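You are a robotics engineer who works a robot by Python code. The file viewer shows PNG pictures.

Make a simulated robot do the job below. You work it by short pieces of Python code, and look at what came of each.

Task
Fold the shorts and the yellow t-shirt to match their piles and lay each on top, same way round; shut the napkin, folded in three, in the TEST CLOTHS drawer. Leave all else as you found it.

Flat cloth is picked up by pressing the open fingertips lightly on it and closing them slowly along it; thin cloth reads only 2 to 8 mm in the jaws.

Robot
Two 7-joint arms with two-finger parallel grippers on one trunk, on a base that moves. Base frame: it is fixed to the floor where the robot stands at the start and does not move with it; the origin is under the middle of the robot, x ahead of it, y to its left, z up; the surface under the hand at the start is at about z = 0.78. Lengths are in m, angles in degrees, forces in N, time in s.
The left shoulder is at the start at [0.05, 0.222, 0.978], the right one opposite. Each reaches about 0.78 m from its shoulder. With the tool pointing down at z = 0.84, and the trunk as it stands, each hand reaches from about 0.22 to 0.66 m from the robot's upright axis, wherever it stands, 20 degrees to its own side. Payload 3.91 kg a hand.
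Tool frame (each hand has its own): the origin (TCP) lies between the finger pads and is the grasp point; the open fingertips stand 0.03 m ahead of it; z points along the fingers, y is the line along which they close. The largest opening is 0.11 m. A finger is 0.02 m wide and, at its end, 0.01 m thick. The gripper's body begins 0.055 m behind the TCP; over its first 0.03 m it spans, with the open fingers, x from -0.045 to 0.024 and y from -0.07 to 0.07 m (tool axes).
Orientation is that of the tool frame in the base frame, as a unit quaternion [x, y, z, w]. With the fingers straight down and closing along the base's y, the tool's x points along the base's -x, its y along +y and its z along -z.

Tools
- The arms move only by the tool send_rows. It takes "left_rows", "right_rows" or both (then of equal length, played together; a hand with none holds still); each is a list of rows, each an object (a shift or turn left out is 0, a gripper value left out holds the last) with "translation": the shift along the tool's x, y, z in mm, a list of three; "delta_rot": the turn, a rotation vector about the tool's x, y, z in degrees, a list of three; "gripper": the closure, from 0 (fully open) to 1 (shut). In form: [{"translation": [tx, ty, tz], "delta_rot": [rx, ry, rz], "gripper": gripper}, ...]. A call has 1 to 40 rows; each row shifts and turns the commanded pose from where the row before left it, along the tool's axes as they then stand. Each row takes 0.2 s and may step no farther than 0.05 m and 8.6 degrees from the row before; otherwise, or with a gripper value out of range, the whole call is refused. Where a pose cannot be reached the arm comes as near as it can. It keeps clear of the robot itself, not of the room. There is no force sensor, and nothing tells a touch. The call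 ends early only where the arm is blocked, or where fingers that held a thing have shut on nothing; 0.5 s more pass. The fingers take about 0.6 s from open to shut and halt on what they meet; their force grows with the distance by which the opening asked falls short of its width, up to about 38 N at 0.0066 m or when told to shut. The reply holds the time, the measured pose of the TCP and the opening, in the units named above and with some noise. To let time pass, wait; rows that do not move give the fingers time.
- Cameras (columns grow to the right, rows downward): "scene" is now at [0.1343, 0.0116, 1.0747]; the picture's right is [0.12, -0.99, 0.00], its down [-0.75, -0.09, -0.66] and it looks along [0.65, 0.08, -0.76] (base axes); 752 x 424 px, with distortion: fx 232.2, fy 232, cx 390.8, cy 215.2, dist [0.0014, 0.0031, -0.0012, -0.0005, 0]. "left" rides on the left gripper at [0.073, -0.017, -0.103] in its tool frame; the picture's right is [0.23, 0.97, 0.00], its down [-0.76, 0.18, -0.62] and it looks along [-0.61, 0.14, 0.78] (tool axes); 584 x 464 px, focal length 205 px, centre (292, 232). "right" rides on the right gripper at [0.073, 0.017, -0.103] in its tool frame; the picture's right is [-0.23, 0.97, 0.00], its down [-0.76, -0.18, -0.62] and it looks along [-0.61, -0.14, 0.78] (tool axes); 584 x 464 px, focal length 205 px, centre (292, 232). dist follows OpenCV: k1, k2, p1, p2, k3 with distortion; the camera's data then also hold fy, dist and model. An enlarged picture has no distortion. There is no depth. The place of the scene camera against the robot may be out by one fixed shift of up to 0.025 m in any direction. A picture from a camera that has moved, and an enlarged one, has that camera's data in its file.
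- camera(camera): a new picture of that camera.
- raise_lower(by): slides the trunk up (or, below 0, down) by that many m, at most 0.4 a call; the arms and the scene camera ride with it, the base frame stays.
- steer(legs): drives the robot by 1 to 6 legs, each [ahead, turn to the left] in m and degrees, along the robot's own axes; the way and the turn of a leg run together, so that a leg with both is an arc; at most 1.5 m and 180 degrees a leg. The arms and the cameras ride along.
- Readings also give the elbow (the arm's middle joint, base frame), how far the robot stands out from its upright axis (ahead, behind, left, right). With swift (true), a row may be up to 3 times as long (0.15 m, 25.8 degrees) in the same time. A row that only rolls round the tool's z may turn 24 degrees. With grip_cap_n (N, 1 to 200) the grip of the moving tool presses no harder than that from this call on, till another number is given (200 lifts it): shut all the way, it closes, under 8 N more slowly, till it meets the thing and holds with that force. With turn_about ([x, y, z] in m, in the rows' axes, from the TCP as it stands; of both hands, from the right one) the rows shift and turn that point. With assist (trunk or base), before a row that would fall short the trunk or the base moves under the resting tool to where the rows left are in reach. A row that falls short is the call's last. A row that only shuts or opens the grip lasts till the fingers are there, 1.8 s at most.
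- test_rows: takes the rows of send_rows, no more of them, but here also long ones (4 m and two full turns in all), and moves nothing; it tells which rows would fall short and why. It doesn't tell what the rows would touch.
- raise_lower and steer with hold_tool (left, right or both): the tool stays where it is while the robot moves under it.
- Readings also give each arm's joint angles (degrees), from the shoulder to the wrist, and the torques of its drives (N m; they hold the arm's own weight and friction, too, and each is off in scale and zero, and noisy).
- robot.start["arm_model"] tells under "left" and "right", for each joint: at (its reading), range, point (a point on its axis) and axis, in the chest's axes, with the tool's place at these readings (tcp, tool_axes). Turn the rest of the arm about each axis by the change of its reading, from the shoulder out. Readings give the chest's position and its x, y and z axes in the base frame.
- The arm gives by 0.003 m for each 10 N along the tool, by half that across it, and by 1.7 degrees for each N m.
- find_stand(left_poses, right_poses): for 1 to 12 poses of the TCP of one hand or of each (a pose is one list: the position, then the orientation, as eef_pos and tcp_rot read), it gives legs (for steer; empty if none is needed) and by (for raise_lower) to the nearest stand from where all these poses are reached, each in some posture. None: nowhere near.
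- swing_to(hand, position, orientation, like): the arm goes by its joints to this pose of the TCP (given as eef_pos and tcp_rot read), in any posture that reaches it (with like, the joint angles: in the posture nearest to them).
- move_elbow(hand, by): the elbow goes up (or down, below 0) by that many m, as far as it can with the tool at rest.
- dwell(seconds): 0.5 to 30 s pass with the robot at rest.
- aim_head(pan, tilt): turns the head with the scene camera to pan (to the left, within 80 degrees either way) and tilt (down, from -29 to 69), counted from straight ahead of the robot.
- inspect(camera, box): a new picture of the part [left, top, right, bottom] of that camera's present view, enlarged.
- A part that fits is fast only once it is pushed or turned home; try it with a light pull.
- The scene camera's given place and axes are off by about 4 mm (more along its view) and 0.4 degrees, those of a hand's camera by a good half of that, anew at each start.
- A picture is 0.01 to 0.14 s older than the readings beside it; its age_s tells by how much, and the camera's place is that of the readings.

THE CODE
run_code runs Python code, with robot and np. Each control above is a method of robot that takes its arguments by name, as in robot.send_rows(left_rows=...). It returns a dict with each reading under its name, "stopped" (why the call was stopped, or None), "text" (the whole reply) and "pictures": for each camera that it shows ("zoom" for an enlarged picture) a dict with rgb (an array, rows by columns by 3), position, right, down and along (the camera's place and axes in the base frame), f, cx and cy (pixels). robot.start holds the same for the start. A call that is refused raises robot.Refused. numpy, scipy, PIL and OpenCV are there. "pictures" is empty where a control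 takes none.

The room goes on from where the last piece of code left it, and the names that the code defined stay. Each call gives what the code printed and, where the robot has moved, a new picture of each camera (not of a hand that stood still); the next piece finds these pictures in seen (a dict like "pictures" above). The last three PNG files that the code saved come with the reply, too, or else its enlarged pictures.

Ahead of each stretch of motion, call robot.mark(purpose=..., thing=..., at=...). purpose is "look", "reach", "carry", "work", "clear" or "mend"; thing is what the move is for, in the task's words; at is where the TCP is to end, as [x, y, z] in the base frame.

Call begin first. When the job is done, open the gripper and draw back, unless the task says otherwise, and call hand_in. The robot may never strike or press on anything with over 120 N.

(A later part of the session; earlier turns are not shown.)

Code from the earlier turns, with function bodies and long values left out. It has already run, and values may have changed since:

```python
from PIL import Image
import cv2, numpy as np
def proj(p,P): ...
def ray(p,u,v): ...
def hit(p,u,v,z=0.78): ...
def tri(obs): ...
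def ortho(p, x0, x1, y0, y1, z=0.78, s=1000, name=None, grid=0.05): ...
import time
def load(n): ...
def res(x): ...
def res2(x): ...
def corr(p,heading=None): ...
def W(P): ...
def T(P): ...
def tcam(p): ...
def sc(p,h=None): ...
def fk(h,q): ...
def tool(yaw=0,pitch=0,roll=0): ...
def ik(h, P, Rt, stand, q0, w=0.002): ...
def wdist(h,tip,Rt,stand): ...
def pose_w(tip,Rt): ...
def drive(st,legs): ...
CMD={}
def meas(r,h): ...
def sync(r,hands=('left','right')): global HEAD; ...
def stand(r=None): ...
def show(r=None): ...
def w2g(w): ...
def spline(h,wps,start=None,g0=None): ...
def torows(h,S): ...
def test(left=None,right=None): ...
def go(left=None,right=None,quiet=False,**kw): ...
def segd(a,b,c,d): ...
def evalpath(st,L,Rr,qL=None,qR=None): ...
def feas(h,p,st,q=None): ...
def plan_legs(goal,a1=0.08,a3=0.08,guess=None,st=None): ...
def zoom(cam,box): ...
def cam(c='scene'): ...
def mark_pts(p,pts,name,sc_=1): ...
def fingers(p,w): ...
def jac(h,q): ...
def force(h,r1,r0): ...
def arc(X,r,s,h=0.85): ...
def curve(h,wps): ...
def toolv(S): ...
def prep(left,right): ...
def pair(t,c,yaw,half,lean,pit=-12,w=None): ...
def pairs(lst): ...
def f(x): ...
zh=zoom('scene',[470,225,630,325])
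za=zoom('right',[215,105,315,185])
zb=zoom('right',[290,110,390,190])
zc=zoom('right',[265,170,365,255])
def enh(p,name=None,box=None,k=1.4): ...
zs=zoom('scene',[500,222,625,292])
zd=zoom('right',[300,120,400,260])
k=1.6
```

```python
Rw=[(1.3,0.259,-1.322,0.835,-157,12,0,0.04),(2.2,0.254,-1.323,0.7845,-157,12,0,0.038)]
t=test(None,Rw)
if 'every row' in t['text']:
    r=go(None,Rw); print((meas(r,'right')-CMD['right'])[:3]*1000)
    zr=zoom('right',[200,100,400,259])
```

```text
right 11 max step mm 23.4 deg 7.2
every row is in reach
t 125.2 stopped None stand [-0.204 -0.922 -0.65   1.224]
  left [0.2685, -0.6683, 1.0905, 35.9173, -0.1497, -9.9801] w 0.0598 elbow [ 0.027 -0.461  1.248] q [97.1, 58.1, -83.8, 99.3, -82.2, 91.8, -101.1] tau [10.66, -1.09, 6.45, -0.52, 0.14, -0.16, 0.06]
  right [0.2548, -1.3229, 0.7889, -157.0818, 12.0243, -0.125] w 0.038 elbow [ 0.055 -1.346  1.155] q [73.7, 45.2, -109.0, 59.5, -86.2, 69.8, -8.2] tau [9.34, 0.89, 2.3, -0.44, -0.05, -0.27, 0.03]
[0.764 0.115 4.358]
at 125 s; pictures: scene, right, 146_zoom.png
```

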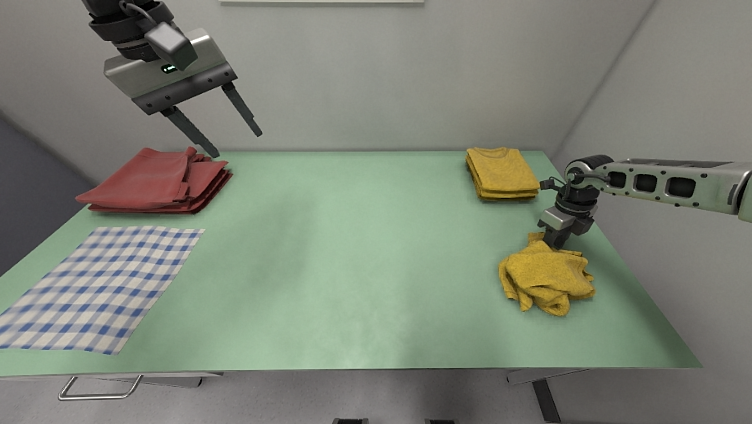

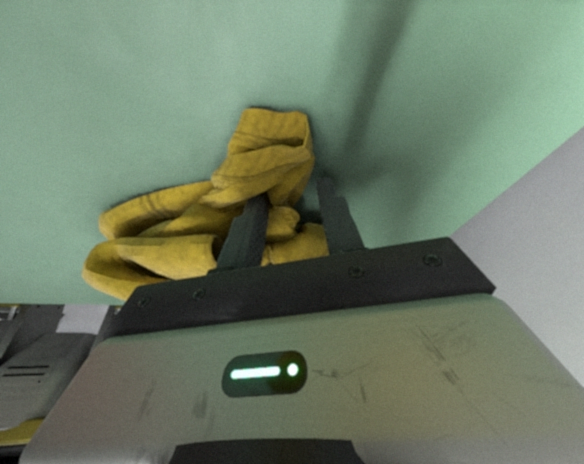

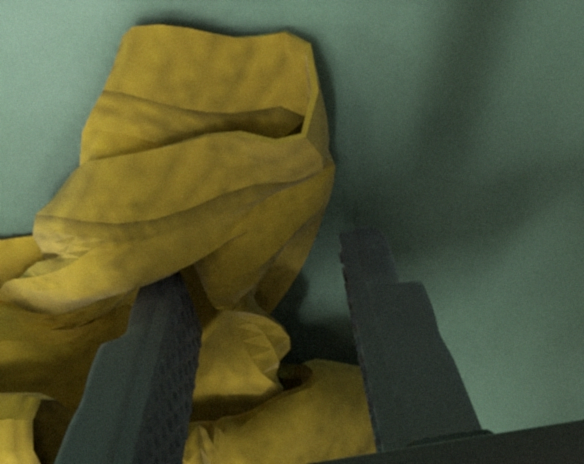

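```python
Rw=[(0.3,0.254,-1.323,0.7905,-157,12,0,0.038),(1.6,0.249,-1.311,0.7905,-157,12,0,0.0),(2.0,0.249,-1.3105,0.791,-157,12,0,0.0)]
r=go(None,Rw)
zr=zoom('right',[200,100,400,259])
```

```text
t 127.2 stopped None stand [-0.204 -0.922 -0.65   1.224]
  left [0.2689, -0.6685, 1.0903, 35.9137, -0.1094, -9.8731] w 0.0598 elbow [ 0.027 -0.461  1.248] q [97.1, 58.0, -83.7, 99.3, -82.1, 91.8, -101.1] tau [11.33, -1.3, 6.23, -0.61, 0.17, -0.15, 0.03]
  right [0.249, -1.3107, 0.7919, -156.8127, 12.1954, 0.0424] w 0.0031 elbow [ 0.052 -1.349  1.159] q [74.6, 46.1, -109.4, 64.0, -87.6, 70.0, -4.5] tau [12.8, 1.33, 3.99, -0.32, 0.16, 0.16, -0.04]
at 127 s; pictures: scene, right, 149_zoom.png
```

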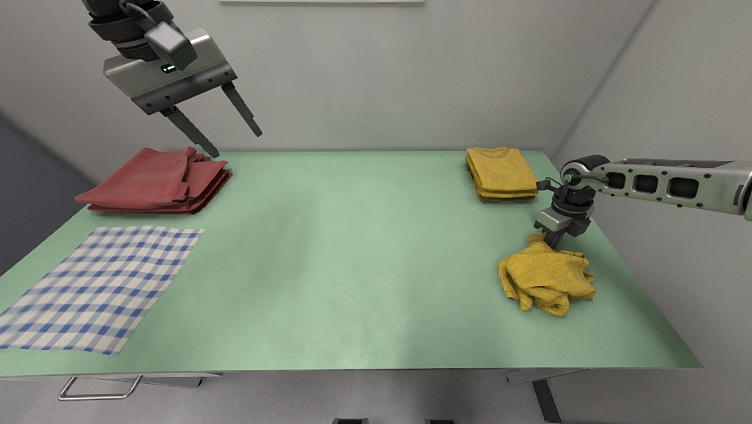

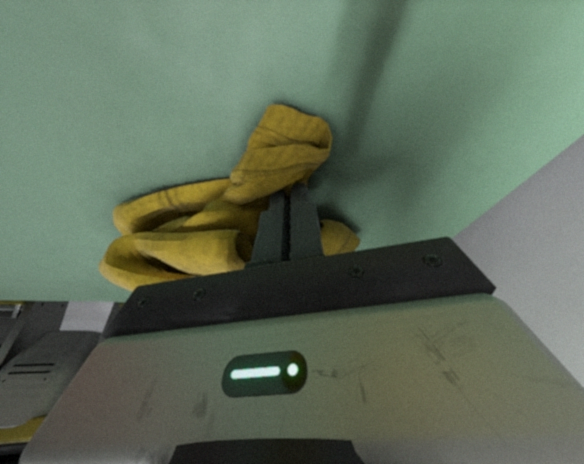

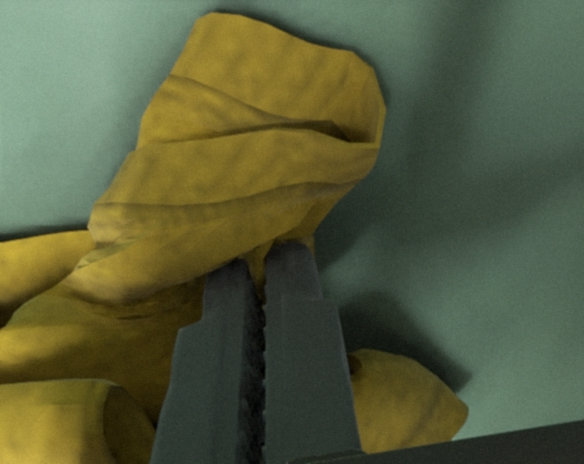

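```python
robot.mark(purpose='work',thing='yellow t-shirt',at=W([0.3,-1.05,1.36]).tolist())
Rw=[(1.0,0.255,-1.30,0.90,-150,8,0),(2.4,0.27,-1.22,1.15,-120,3,12),(3.8,0.32,-1.05,1.33,-90,0,35)]
t=test(None,Rw)
if 'every row' in t['text']:
    r=go(None,Rw)
    r=robot.aim_head(pan=-8,tilt=28); sync(r,())
```

```text
right 19 max step mm 43.2 deg 6.8
every row is in reach
t 131.6 stopped None stand [-0.204 -0.922 -0.65   1.223]
  left [0.269, -0.6686, 1.0904, 35.9137, -0.1094, -9.8731] w 0.0598 elbow [ 0.027 -0.461  1.247] q [97.2, 58.0, -83.7, 99.2, -82.1, 91.9, -101.1] tau [11.39, -1.32, 6.38, -0.48, 0.18, -0.19, 0.06]
  right [0.3204, -1.0488, 1.3305, -90.1328, 0.0928, 34.9178] w 0.0029 elbow [ 0.058 -1.272  1.389] q [127.5, 28.3, -86.9, 83.7, -88.0, 94.4, -35.0] tau [12.37, -0.14, 4.9, -2.36, -0.5, -0.48, 0.0]
at 133 s; pictures: scene, right
```

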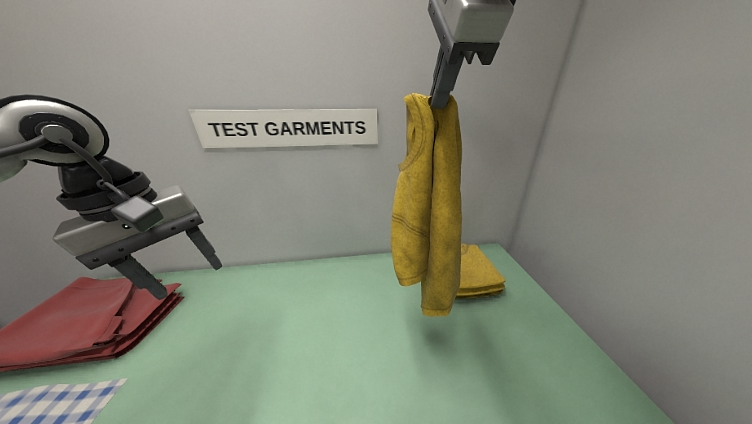

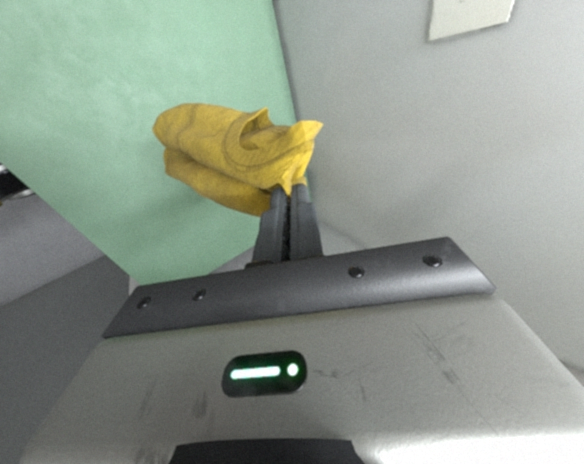

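```python
za=zoom('scene',[320,80,540,204]); zb=zoom('scene',[320,160,540,330]); zl=zoom('left',[0,0,584,464])
enh(za,'a.png',(200,0,560,421),2); enh(zb,'b.png',(220,0,520,421),2); 
Image.fromarray(zl['rgb']).save('c.png')
```

```text
at 135 s; pictures: a.png, b.png, c.png
```

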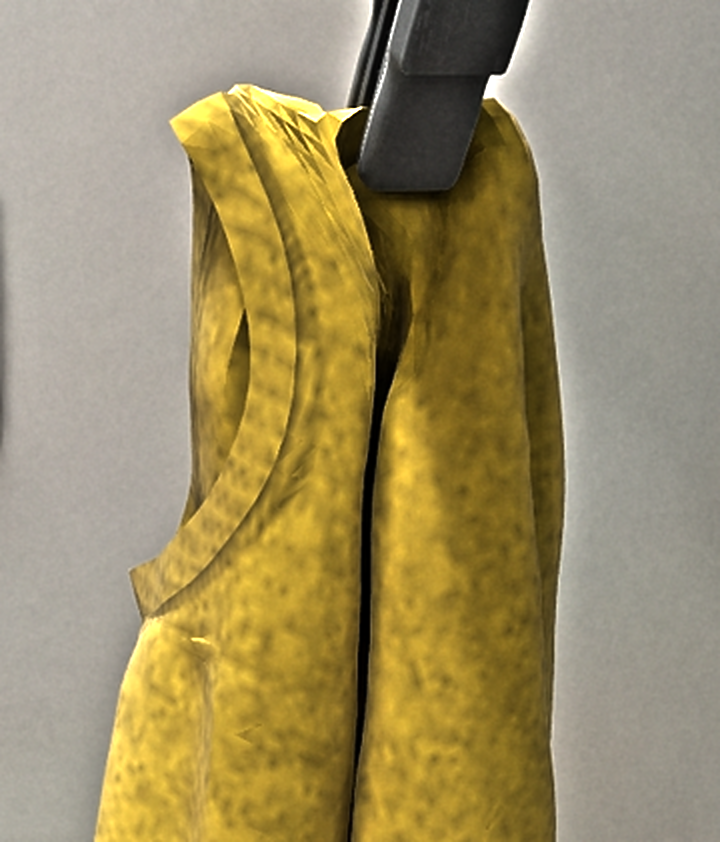

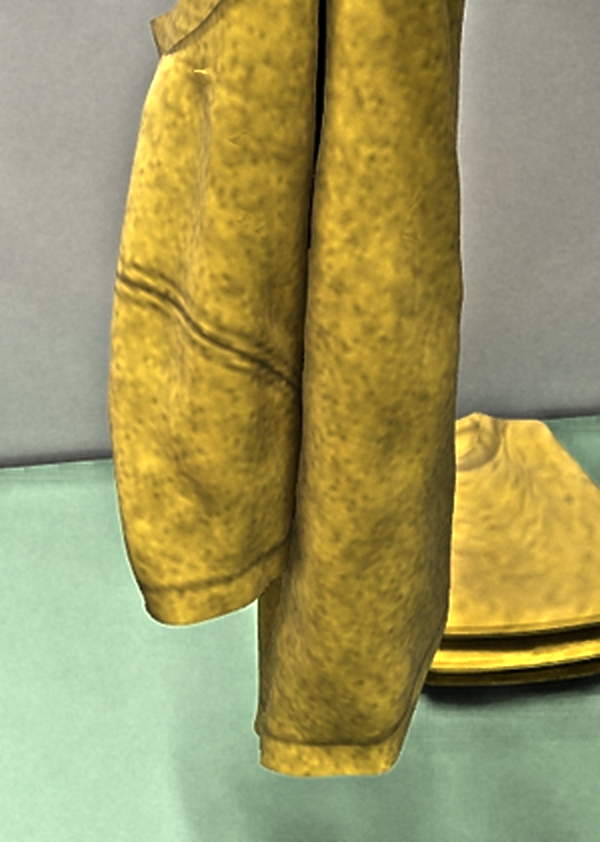

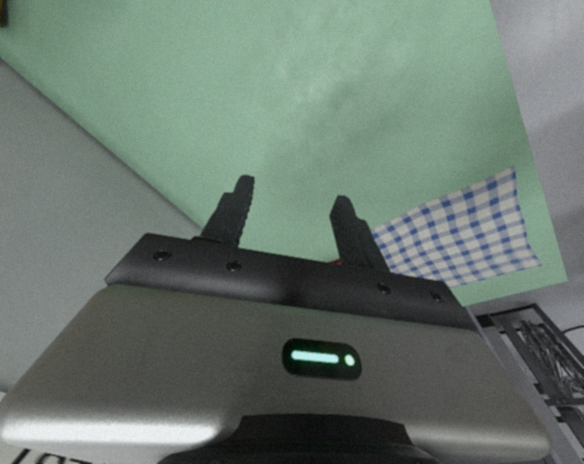

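```python
zr=zoom('right',[140,70,340,229]); enh(zr,'a.png',k=1.8)
def ez(p,u,v,box,k): return (p,box[0]+u/k,box[1]+v/k)
A=(200,0); B=(220,0)
print(za['position'],za['f'],zb['f'])
for n,o in (('collar top',ez(za,172,120,A,2)),('collar low',ez(za,131,570,A,2)),('seam',ez(zb,117,275,B,2)),('cuff',ez(zb,148,618,B,2)),('hem',ez(zb,262,768,B,2))):
    d=ray(*o); print(n,[o[0]['position']+d*(X-o[0]['position'][0])/d[0] for X in(0.28,0.32,0.36)],[np.round(proj(zr,o[0]['position']+d*(X-o[0]['position'][0])/d[0])*1.8) for X in(0.28,0.32,0.36)])
```

```text
[-0.042 -0.925  1.342] 788.4 573.6
collar top [array([ 0.28 , -0.99 ,  1.335]), array([ 0.32 , -0.998,  1.334]), array([ 0.36 , -1.006,  1.333])] [array([326., 344.]), array([710., 293.]), array([988., 256.])]
collar low [array([ 0.28 , -0.983,  1.251]), array([ 0.32 , -0.991,  1.239]), array([ 0.36 , -0.998,  1.228])] [array([163., 254.]), array([417., 224.]), array([607., 202.])]
seam [array([ 0.28 , -0.973,  1.168]), array([ 0.32 , -0.979,  1.146]), array([ 0.36 , -0.985,  1.125])] [array([ 77., 192.]), array([270., 171.]), array([417., 156.])]
cuff [array([ 0.28 , -0.985,  1.018]), array([ 0.32 , -0.993,  0.977]), array([ 0.36 , -1.   ,  0.937])] [array([ 66., 252.]), array([192., 238.]), array([289., 226.])]
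hem [array([ 0.28 , -1.036,  0.923]), array([ 0.32 , -1.05 ,  0.871]), array([ 0.36 , -1.064,  0.819])] [array([134., 392.]), array([229., 379.]), array([304., 368.])]
at 135 s; pictures: a.png
```

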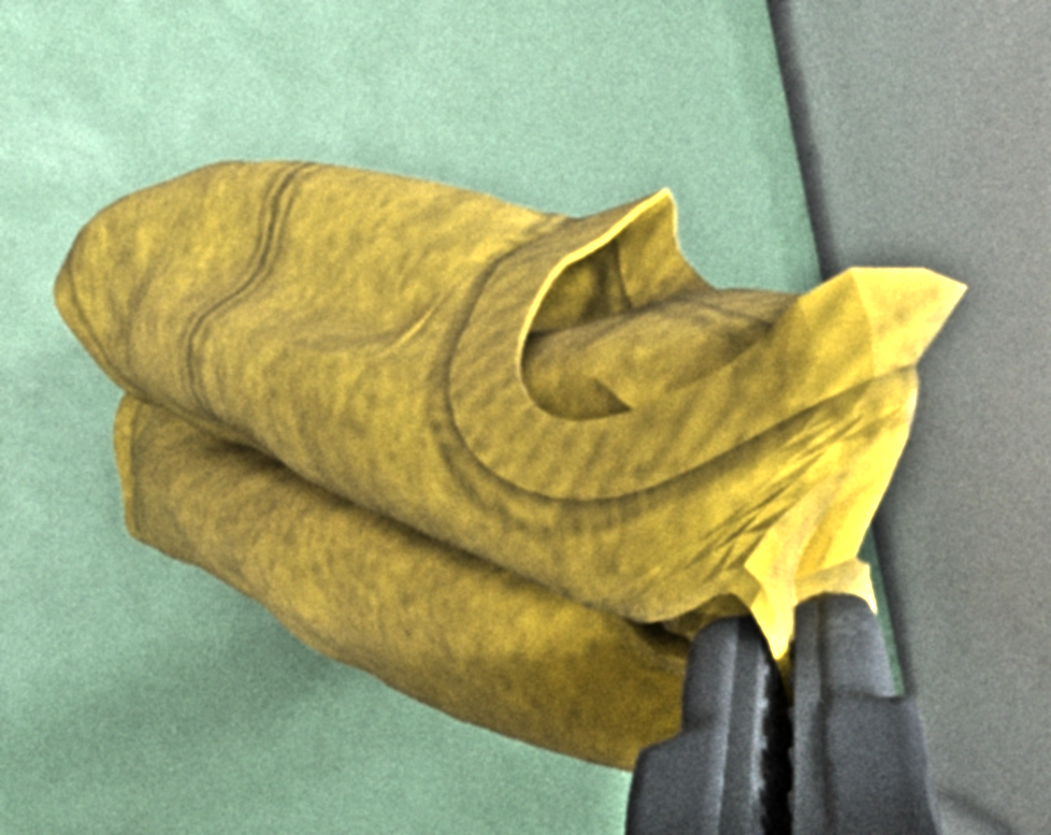

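```python
robot.mark(purpose='reach',thing='yellow t-shirt',at=W([0.28,-0.97,1.15]).tolist())
Rw=[(2.4,0.29,-1.05,1.33,-55,0,25)]
Lw=[(2.4,0.28,-0.885,1.14,90,-72,0,0.07)]
t=test(Lw,Rw)
if 'every row' in t['text']:
    r=go(Lw,Rw)
```

```text
left 13 max step mm 18.0 deg 7.8
right 13 max step mm 2.4 deg 3.3
every row is in reach
t 138.1 stopped None stand [-0.204 -0.922 -0.65   1.224]
  left [0.2802, -0.8845, 1.1404, 90.0655, -71.8586, -0.0142] w 0.0689 elbow [ 0.059 -0.493  1.173] q [74.4, 48.5, -70.8, 93.6, -39.9, 52.7, -64.6] tau [13.1, 0.1, 6.89, 0.88, 0.79, -0.33, 0.01]
  right [0.291, -1.0486, 1.3297, -55.148, 0.0197, 24.6402] w 0.0026 elbow [ 0.064 -1.287  1.369] q [122.6, 31.5, -78.6, 77.3, -73.9, 98.8, -72.8] tau [12.83, -1.2, 4.67, -1.21, -0.15, -0.5, -0.02]
at 138 s; pictures: scene, right, left
```

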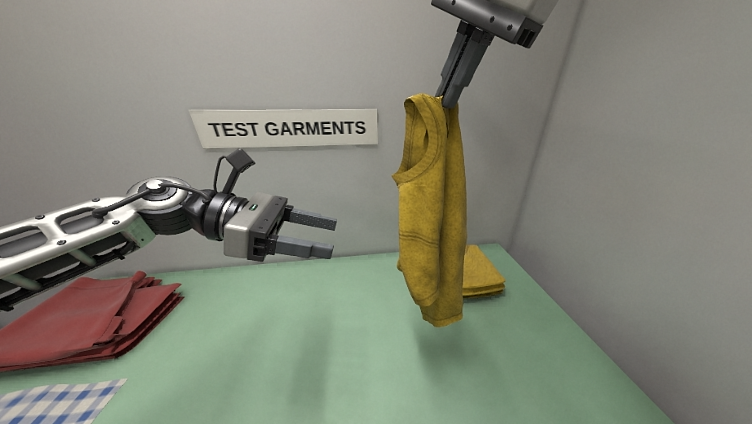

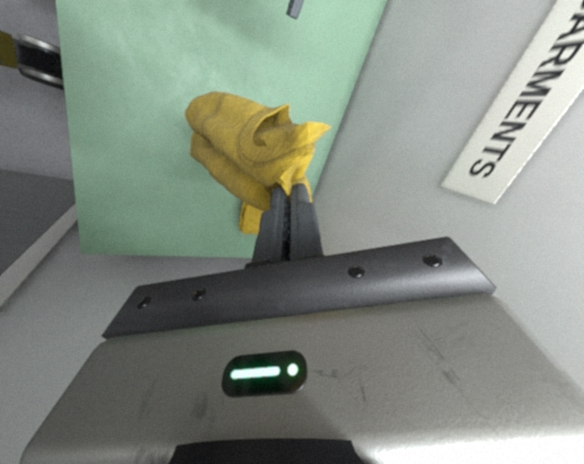

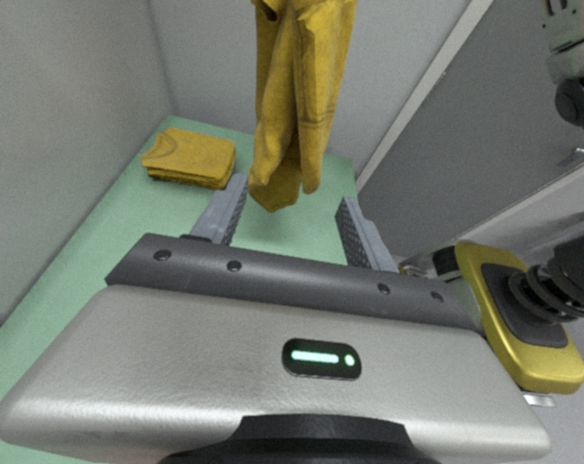

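```python
zl=zoom('left',[170,0,440,215]); enh(zl,'a.png',(100,0,450,464),2)
zb=zoom('scene',[320,160,540,330]); enh(zb,'b.png',(220,0,520,421),2)
zr=zoom('right',[160,70,360,229]); enh(zr,'c.png',k=1.8);
```

```text
at 138 s; pictures: a.png, b.png, c.png
```

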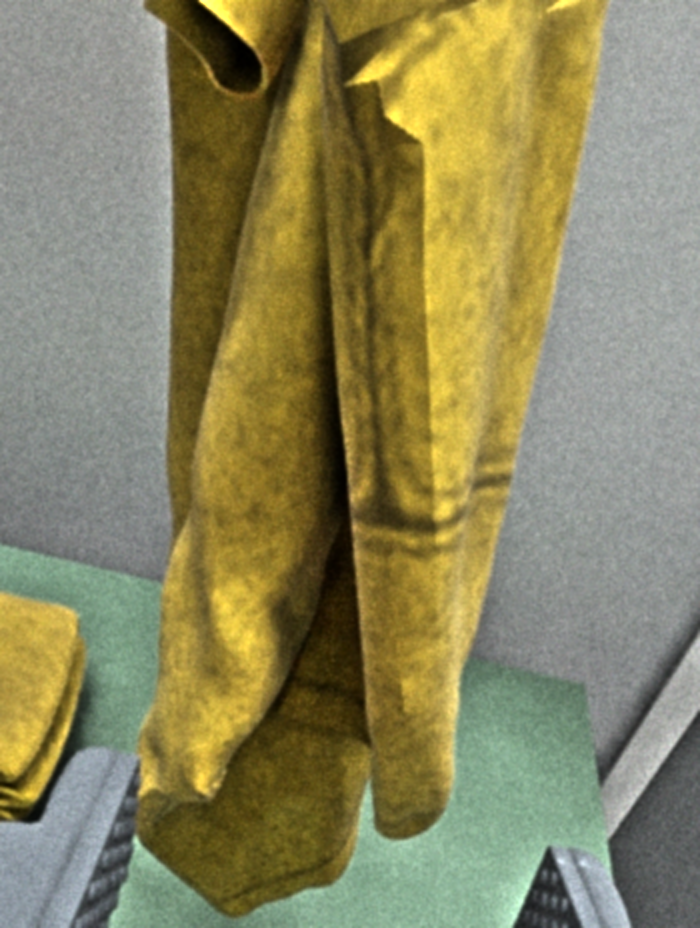

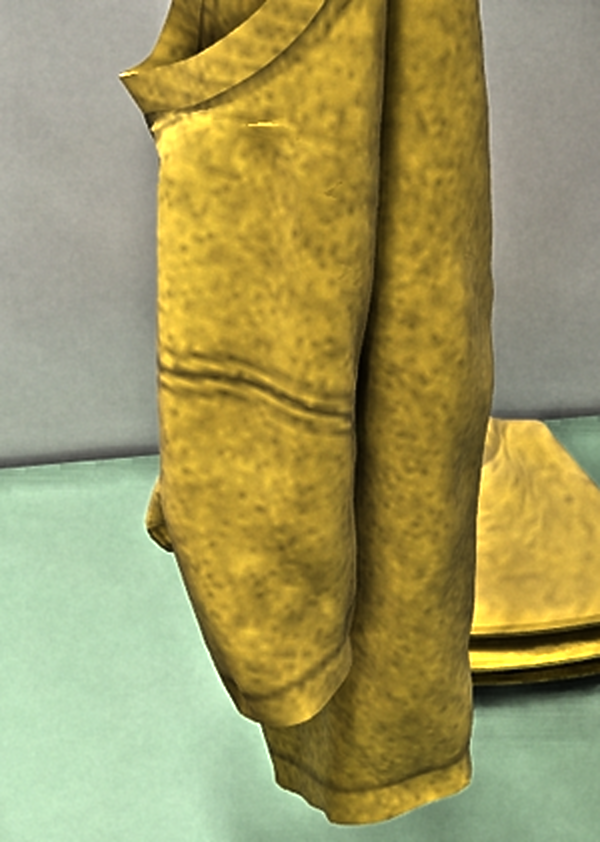

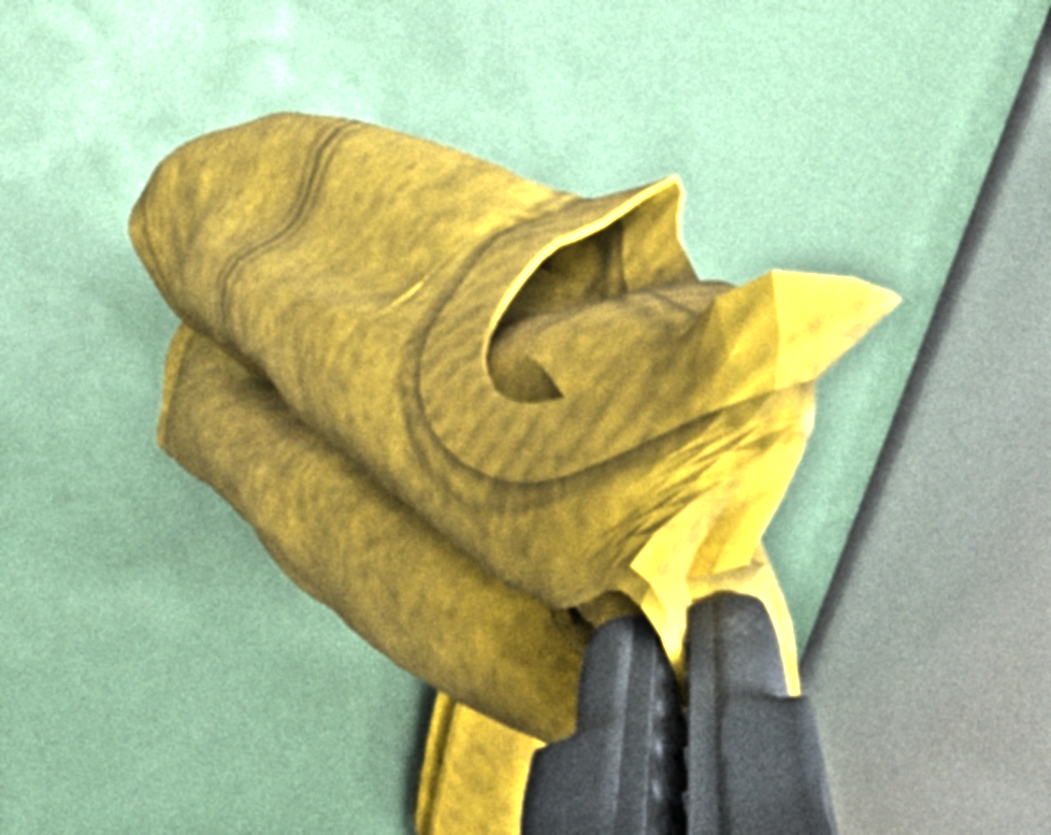

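```python
A=(100,0)
print('shoulder tip',tri([ez(zl,405,524,A,2),ez(zb,160,368,B,2)]))
print('collar base',tri([ez(zl,350,75,A,2),ez(zb,152,122,B,2)]))
print('cuff',tri([ez(zl,400,838,A,2),ez(zb,245,720,B,2)]))
print('seam front',tri([ez(zl,511,482,A,2),ez(zb,300,405,B,2)]),tri([ez(zl,466,520,A,2),ez(zb,215,375,B,2)]))
print('other thing',tri([ez(zl,210,795,A,2),ez(zb,160,545,B,2)]))
for u,v in((355,520),(335,330),(330,380),(200,450)):
    p,uu,vv=ez(zl,u,v,A,2); d=ray(p,uu,vv); print([p['position']+d*(Y-p['position'][1])/d[1] for Y in(-1.0,-1.03)])
```

```text
shoulder tip (array([ 0.269, -0.987,  1.143]), [array([1.3, 9. ]), array([ 2.2, -5.4])])
collar base (array([ 0.3  , -0.988,  1.213]), [array([0.2, 4.7]), array([ 0.2, -1.7])])
cuff (array([ 0.233, -1.014,  1.016]), [array([1.5, 5.8]), array([ 3.6, -5.3])])
seam front (array([ 0.241, -1.025,  1.142]), [array([0.4, 5.5]), array([ 1.5, -3.9])]) (array([ 0.255, -1.001,  1.144]), [array([0. , 0.7]), array([ 0.2, -0.5])])
other thing (array([ 0.304, -0.996,  1.036]), [array([1.7, 5.7]), array([ 2.6, -4.2])])
[array([ 0.281, -1.   ,  1.138]), array([ 0.279, -1.03 ,  1.122])]
[array([ 0.295, -1.   ,  1.175]), array([ 0.294, -1.03 ,  1.164])]
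[array([ 0.294, -1.   ,  1.166]), array([ 0.293, -1.03 ,  1.154])]
[array([ 0.32 , -1.   ,  1.144]), array([ 0.323, -1.03 ,  1.13 ])]
at 138 s; pictures: none, as the robot has not moved
```

```python
Lw=[(1.0,0.287,-0.95,1.148,68,-76,0,0.044),(1.9,0.262,-1.010,1.136,68,-76,0,0.042)]
t=test(Lw,None)
if 'every row' in t['text']:
    r=go(Lw,None)
    zl=zoom('left',[190,70,390,229]); zb=zoom('scene',[340,190,465,290])
```

```text
left 10 max step mm 17.1 deg 5.8
every row is in reach
t 140.7 stopped None stand [-0.204 -0.922 -0.65   1.224]
  left [0.2618, -1.0101, 1.1362, 68.079, -76.0368, -0.1008] w 0.0419 elbow [ 0.13  -0.618  1.159] q [75.7, 20.5, -71.8, 69.3, -35.3, 68.5, -76.4] tau [14.69, -0.08, 6.17, 1.73, 0.92, -0.31, 0.1]
  right [0.2905, -1.0494, 1.3297, -55.2593, -0.0047, 24.6298] w 0.0026 elbow [ 0.064 -1.287  1.369] q [122.6, 31.7, -78.6, 77.4, -73.9, 98.8, -72.7] tau [13.28, -0.62, 4.7, -1.62, -0.14, -0.45, -0.04]
at 141 s; pictures: scene, left, 167_zoom.png, 168_zoom.png
```

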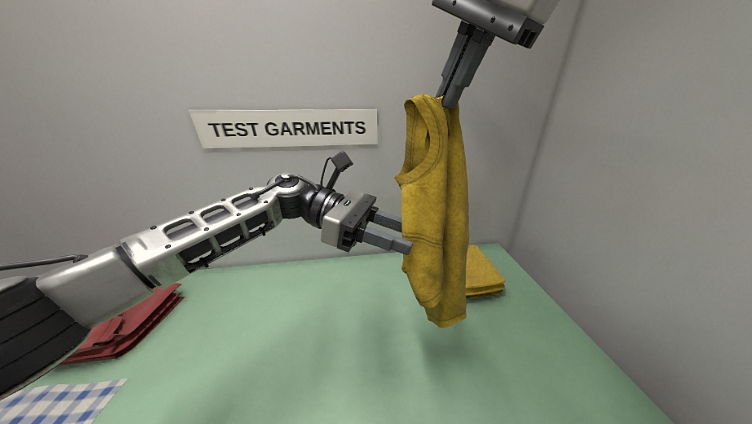

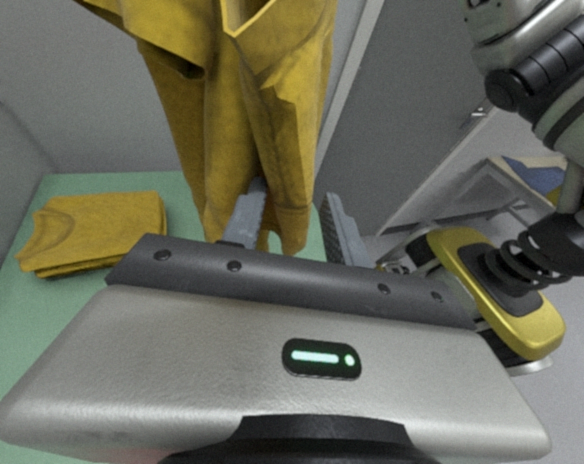

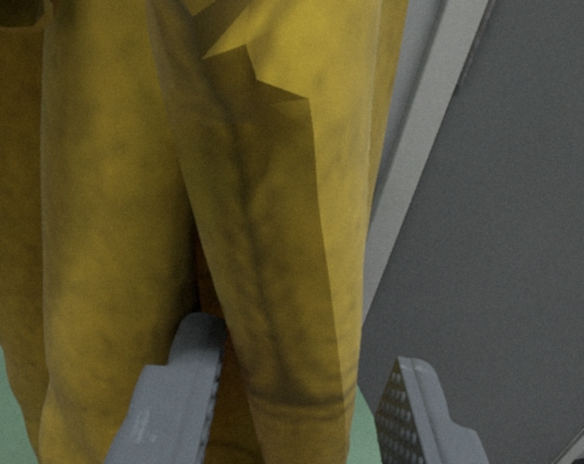

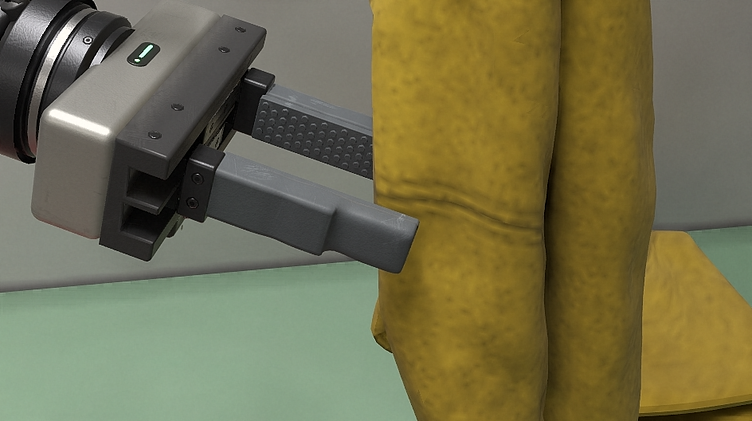

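```python
r=go([(0.9,0.262,-1.0115,1.136,68,-76,0,0.0),(1.2,0.262,-1.011,1.137,68,-76,0,0.0)],None)
if r['left_gripper_width']>0.0008:
    robot.mark(purpose='work',thing='yellow t-shirt',at=W([0.3,-0.8,1.33]).tolist())
    Lw=[(1.2,0.28,-0.89,1.19,78,-50,-8),(2.6,0.31,-0.80,1.295,90,-15,-20)]
    Rw=[(1.2,0.30,-1.04,1.315,-70,-5,22),(2.6,0.31,-1.025,1.31,-90,-10,20)]
    t=test(Lw,Rw)
    if 'every row' in t['text']: r=go(Lw,Rw)
```

```text
t 148.7 stopped None stand [-0.204 -0.922 -0.65   1.224]
  left [0.262, -1.0113, 1.137, 67.9268, -75.999, -0.0164] w 0.0026 elbow [ 0.13  -0.619  1.16 ] q [75.9, 20.3, -71.8, 69.2, -35.4, 68.4, -76.3] tau [15.57, -1.43, 6.48, 1.24, 0.99, -0.2, 0.06]
  right [0.2905, -1.0494, 1.3298, -55.2593, -0.0047, 24.6298] w 0.0026 elbow [ 0.064 -1.287  1.369] q [122.6, 31.7, -78.6, 77.4, -73.9, 98.8, -72.7] tau [12.91, -1.12, 4.94, -1.58, -0.13, -0.48, -0.04]
left 13 max step mm 26.1 deg 7.2
right 13 max step mm 4.2 deg 3.3
every row is in reach
t 151.8 stopped None stand [-0.204 -0.922 -0.65   1.224]
  left [0.3105, -0.7998, 1.2956, 90.2564, -14.9399, -20.243] w 0.0026 elbow [ 0.068 -0.55   1.363] q [122.7, 34.8, -86.4, 80.3, -71.7, 91.3, -41.1] tau [12.95, -1.54, 5.47, -2.61, -0.32, -0.12, 0.12]
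  right [0.3108, -1.0235, 1.3103, -90.0833, -10.1478, 19.7975] w 0.0026 elbow [ 0.076 -1.257  1.375] q [122.4, 25.3, -83.1, 73.0, -75.6, 97.2, -39.9] tau [13.53, -0.01, 4.67, -1.99, -0.45, -0.07, 0.05]
at 152 s; pictures: scene, right, left
```

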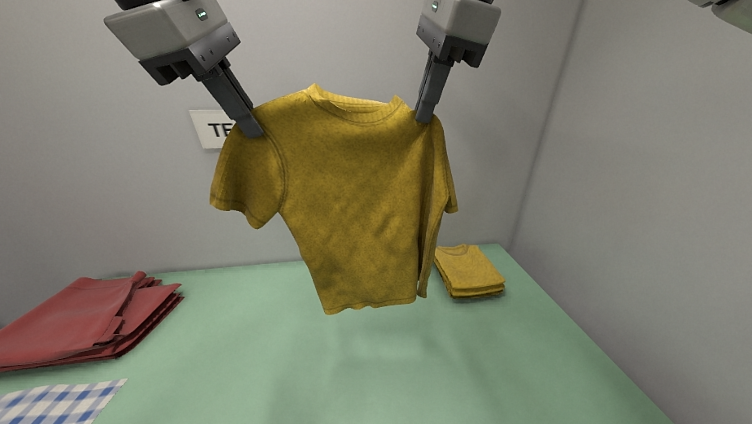

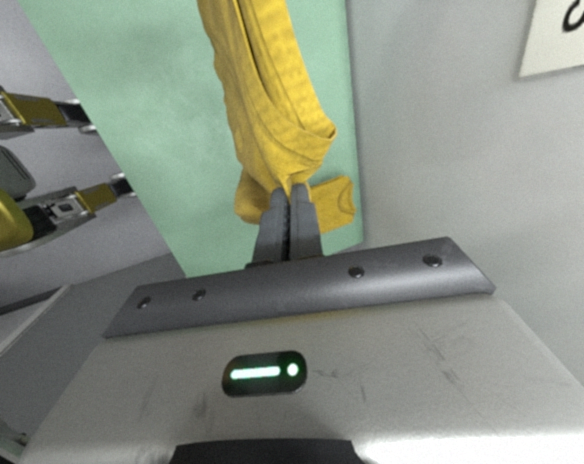

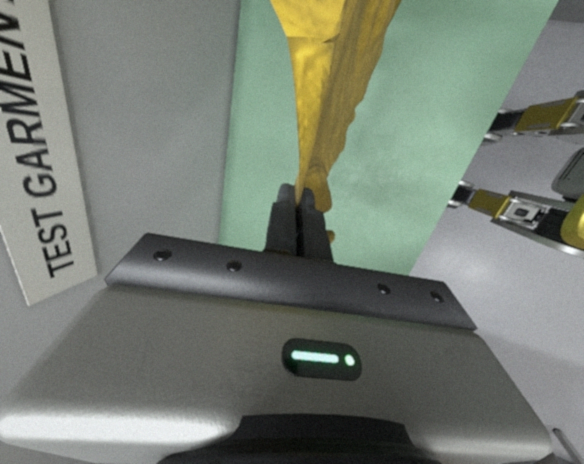

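```python
zb=zoom('scene',[190,70,480,330]); enh(zb,'a.png',(120,0,640,421),2)
za=zoom('scene',[360,80,485,230]); enh(za,'b.png',(200,0,560,421),2)
zr=zoom('right',[190,100,370,243]); enh(zr,'c.png',k=1.5);
```

```text
at 153 s; pictures: a.png, b.png, c.png
```

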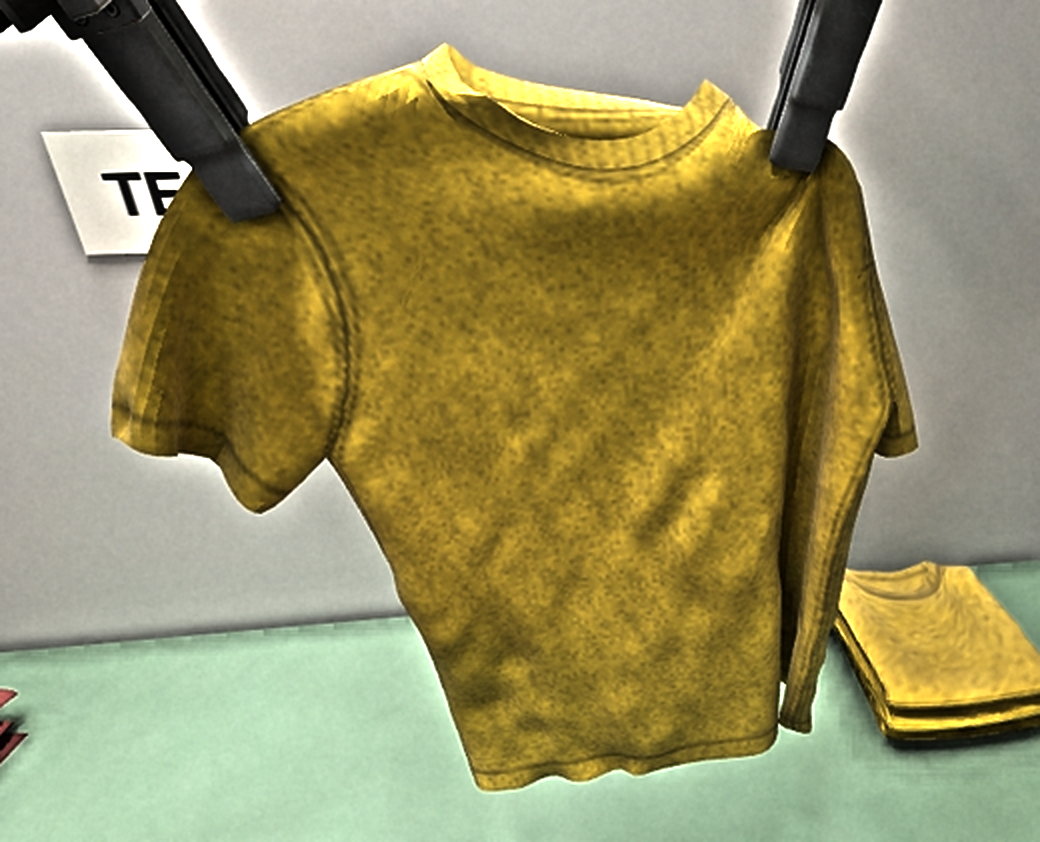

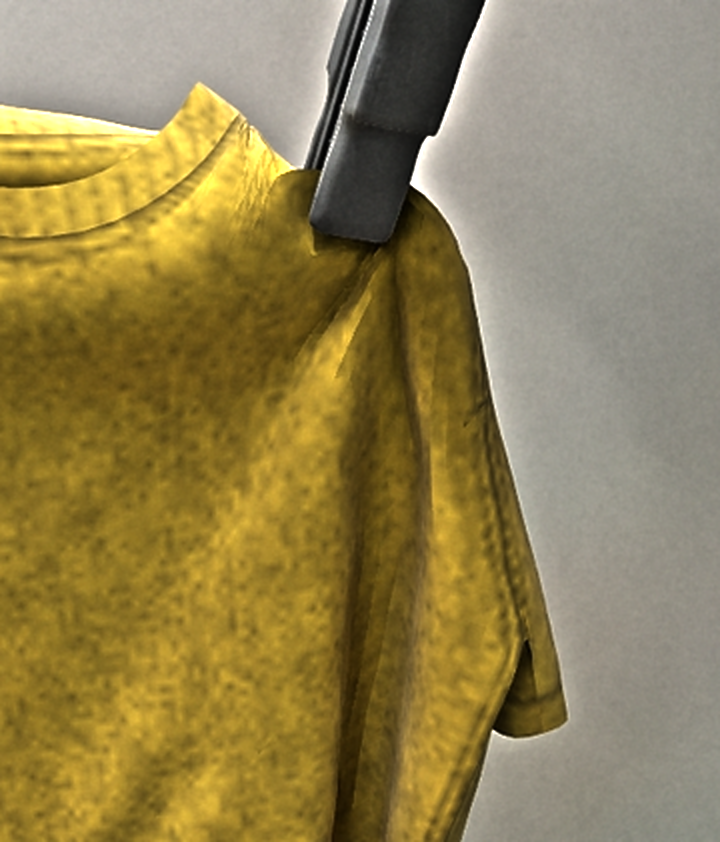

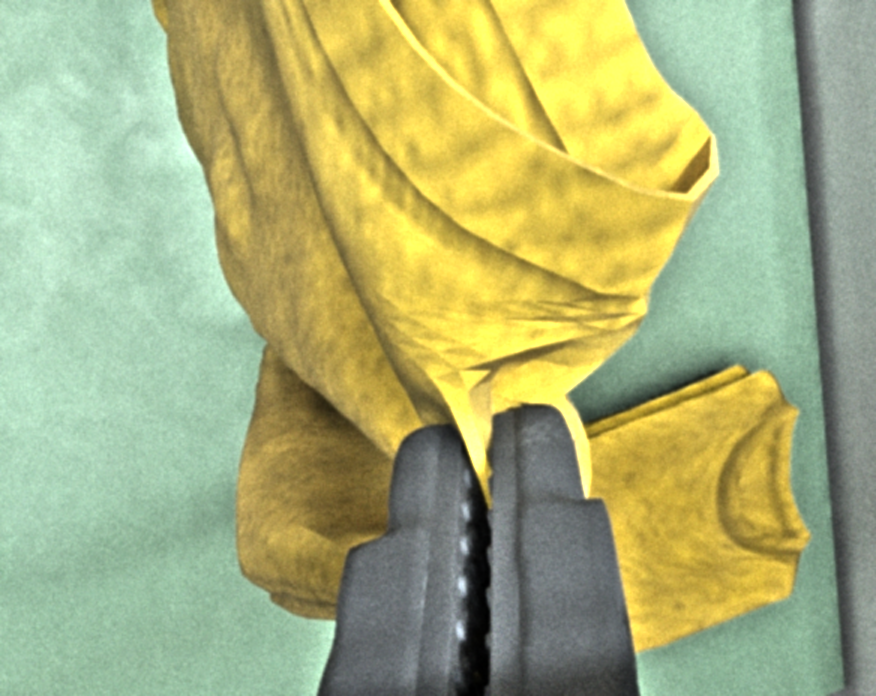

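```python
robot.mark(purpose='reach',thing='yellow t-shirt',at=W([0.29,-0.98,1.09]).tolist())
Lw=[(2.0,0.30,-0.84,1.35,72,-12,-12)]
Rw=[(1.0,0.30,-1.0,1.22,-90,-42,10,0.0),(2.0,0.30,-0.935,1.15,-90,-72,0,0.0),(2.5,0.30,-0.94,1.148,-90,-72,0,0.045),(3.6,0.29,-1.04,1.085,-90,-72,0,0.06)]
t=test(Lw,Rw)
if 'every row' in t['text']: r=go(Lw,Rw)
```

```text
left 19 max step mm 8.5 deg 2.4
right 19 max step mm 27.9 deg 7.6
every row is in reach
t 157.2 stopped None stand [-0.204 -0.922 -0.65   1.224]
  left [0.3, -0.8391, 1.3506, 72.1671, -12.0785, -12.2349] w 0.0026 elbow [ 0.086 -0.634  1.395] q [125.7, 17.3, -83.1, 51.8, -64.9, 107.6, -63.4] tau [13.57, -0.34, 4.49, -1.36, 0.25, -0.35, 0.04]
  right [0.29, -1.0394, 1.0853, -89.9158, -71.9669, 0.1036] w 0.0593 elbow [ 0.027 -1.367  1.142] q [63.5, 50.8, -63.5, 84.0, -38.7, 64.7, -77.2] tau [13.21, 2.76, 6.22, 2.48, 0.67, -0.33, 0.01]
at 157 s; pictures: scene, right, left
```

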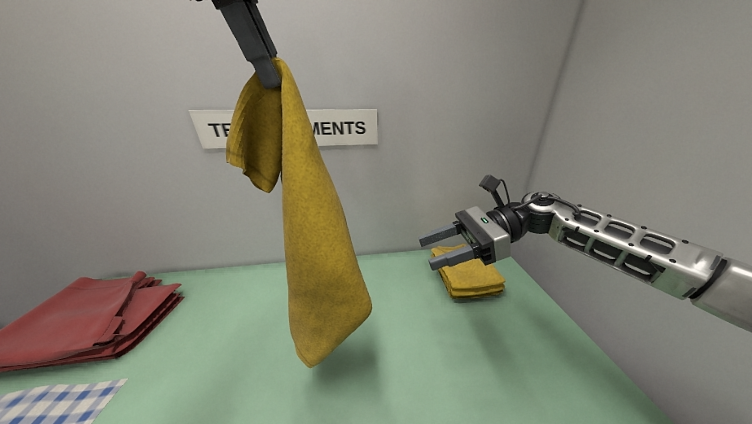

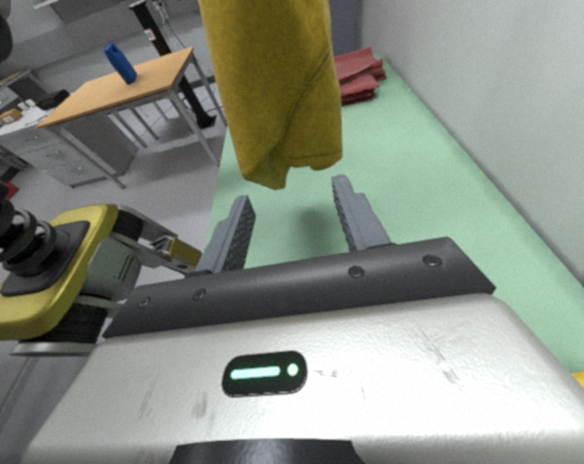

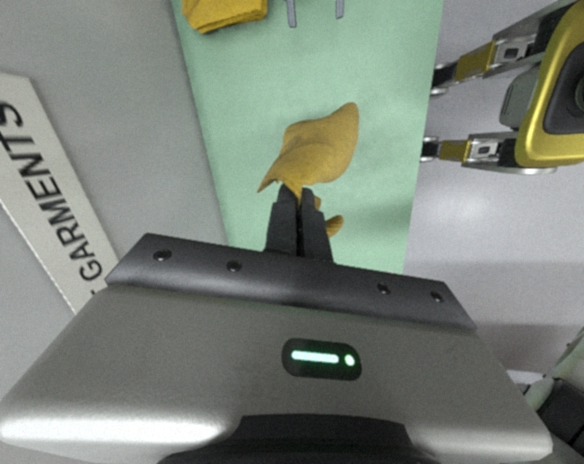

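```python
zr=zoom('right',[150,0,410,207]); enh(zr,'a.png',k=1.7)
zl=zoom('left',[220,85,400,228]); enh(zl,'b.png',k=1.7)
zb=zoom('scene',[200,40,420,380]); enh(zb,'c.png',(240,0,520,421),2);
```

```text
at 160 s; pictures: a.png, b.png, c.png
```

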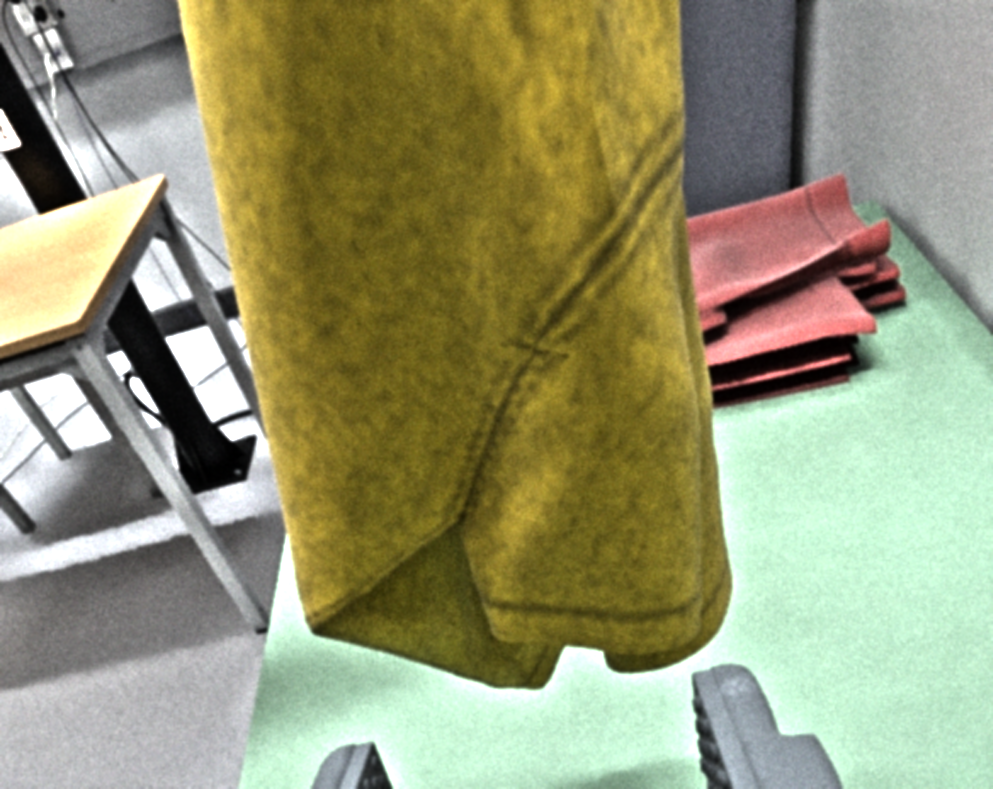

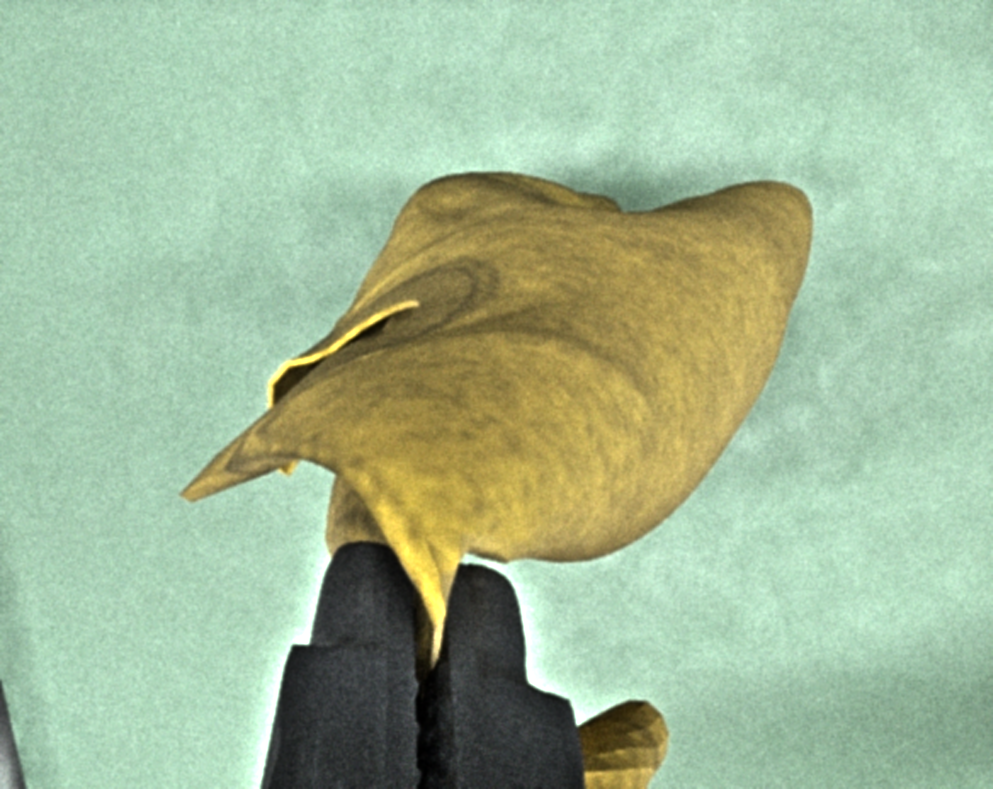

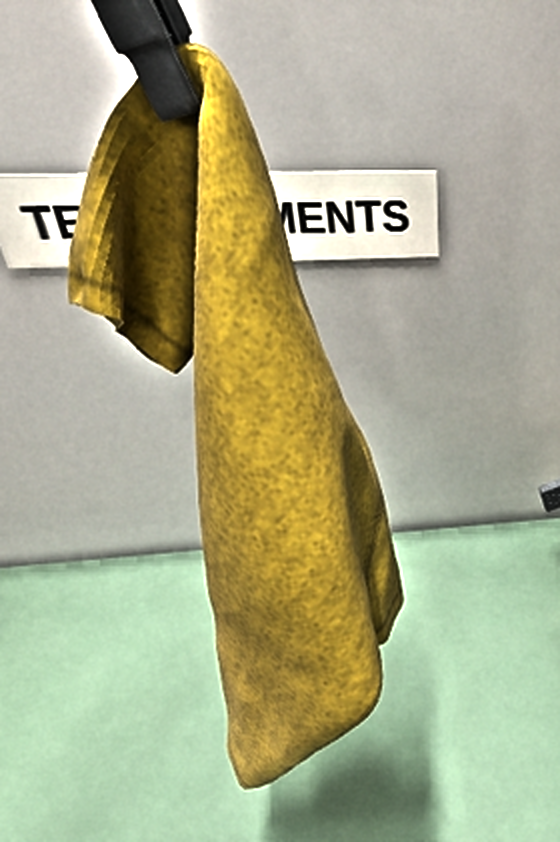

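```python
Lw=[(2.4,0.30,-0.86,1.35,-12,20,-10)]
t=test(Lw,None)
if 'every row' in t['text']:
    r=go(Lw,None); time.sleep(1)
```

```text
left 13 max step mm 2.6 deg 7.7
every row is in reach
t 162.6 stopped None stand [-0.204 -0.922 -0.65   1.224]
  left [0.3006, -0.8595, 1.3498, -12.1413, 19.885, -10.1466] w 0.0026 elbow [ 0.082 -0.621  1.395] q [125.9, 19.8, -81.4, 64.2, -71.4, 100.3, -137.7] tau [13.21, 0.03, 4.69, -1.44, -0.03, -0.47, 0.02]
  right [0.2903, -1.0392, 1.0848, -89.984, -71.9214, 0.0541] w 0.0593 elbow [ 0.027 -1.366  1.142] q [63.5, 50.8, -63.5, 83.9, -38.7, 64.6, -77.2] tau [13.08, 2.48, 6.19, 1.89, 0.79, -0.25, -0.04]
at 163 s; pictures: scene, left
```

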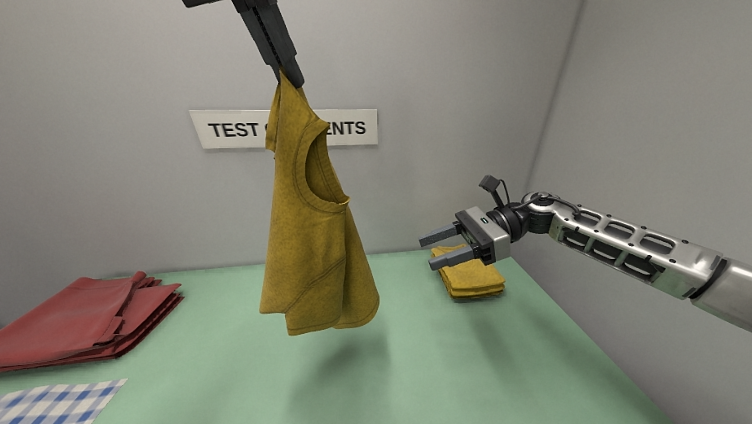

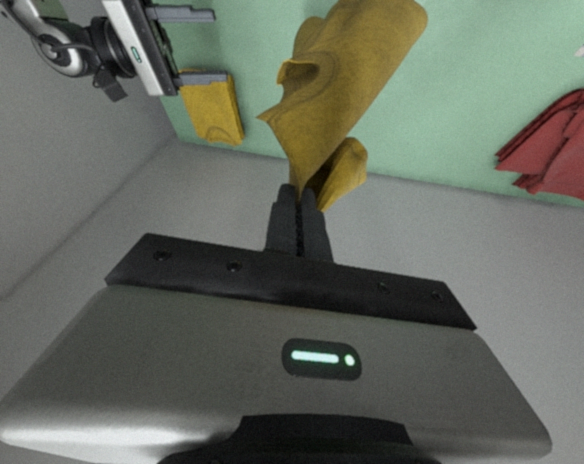

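```python
time.sleep(2)
zr=zoom('right',[150,0,410,207]); enh(zr,'a.png',k=1.7)
zb=zoom('scene',[240,185,400,345]); enh(zb,'b.png',(150,0,600,421),2)
zl=zoom('left',[240,0,440,159]); enh(zl,'c.png',k=1.5);
```

```text
at 166 s; pictures: a.png, b.png, c.png
```

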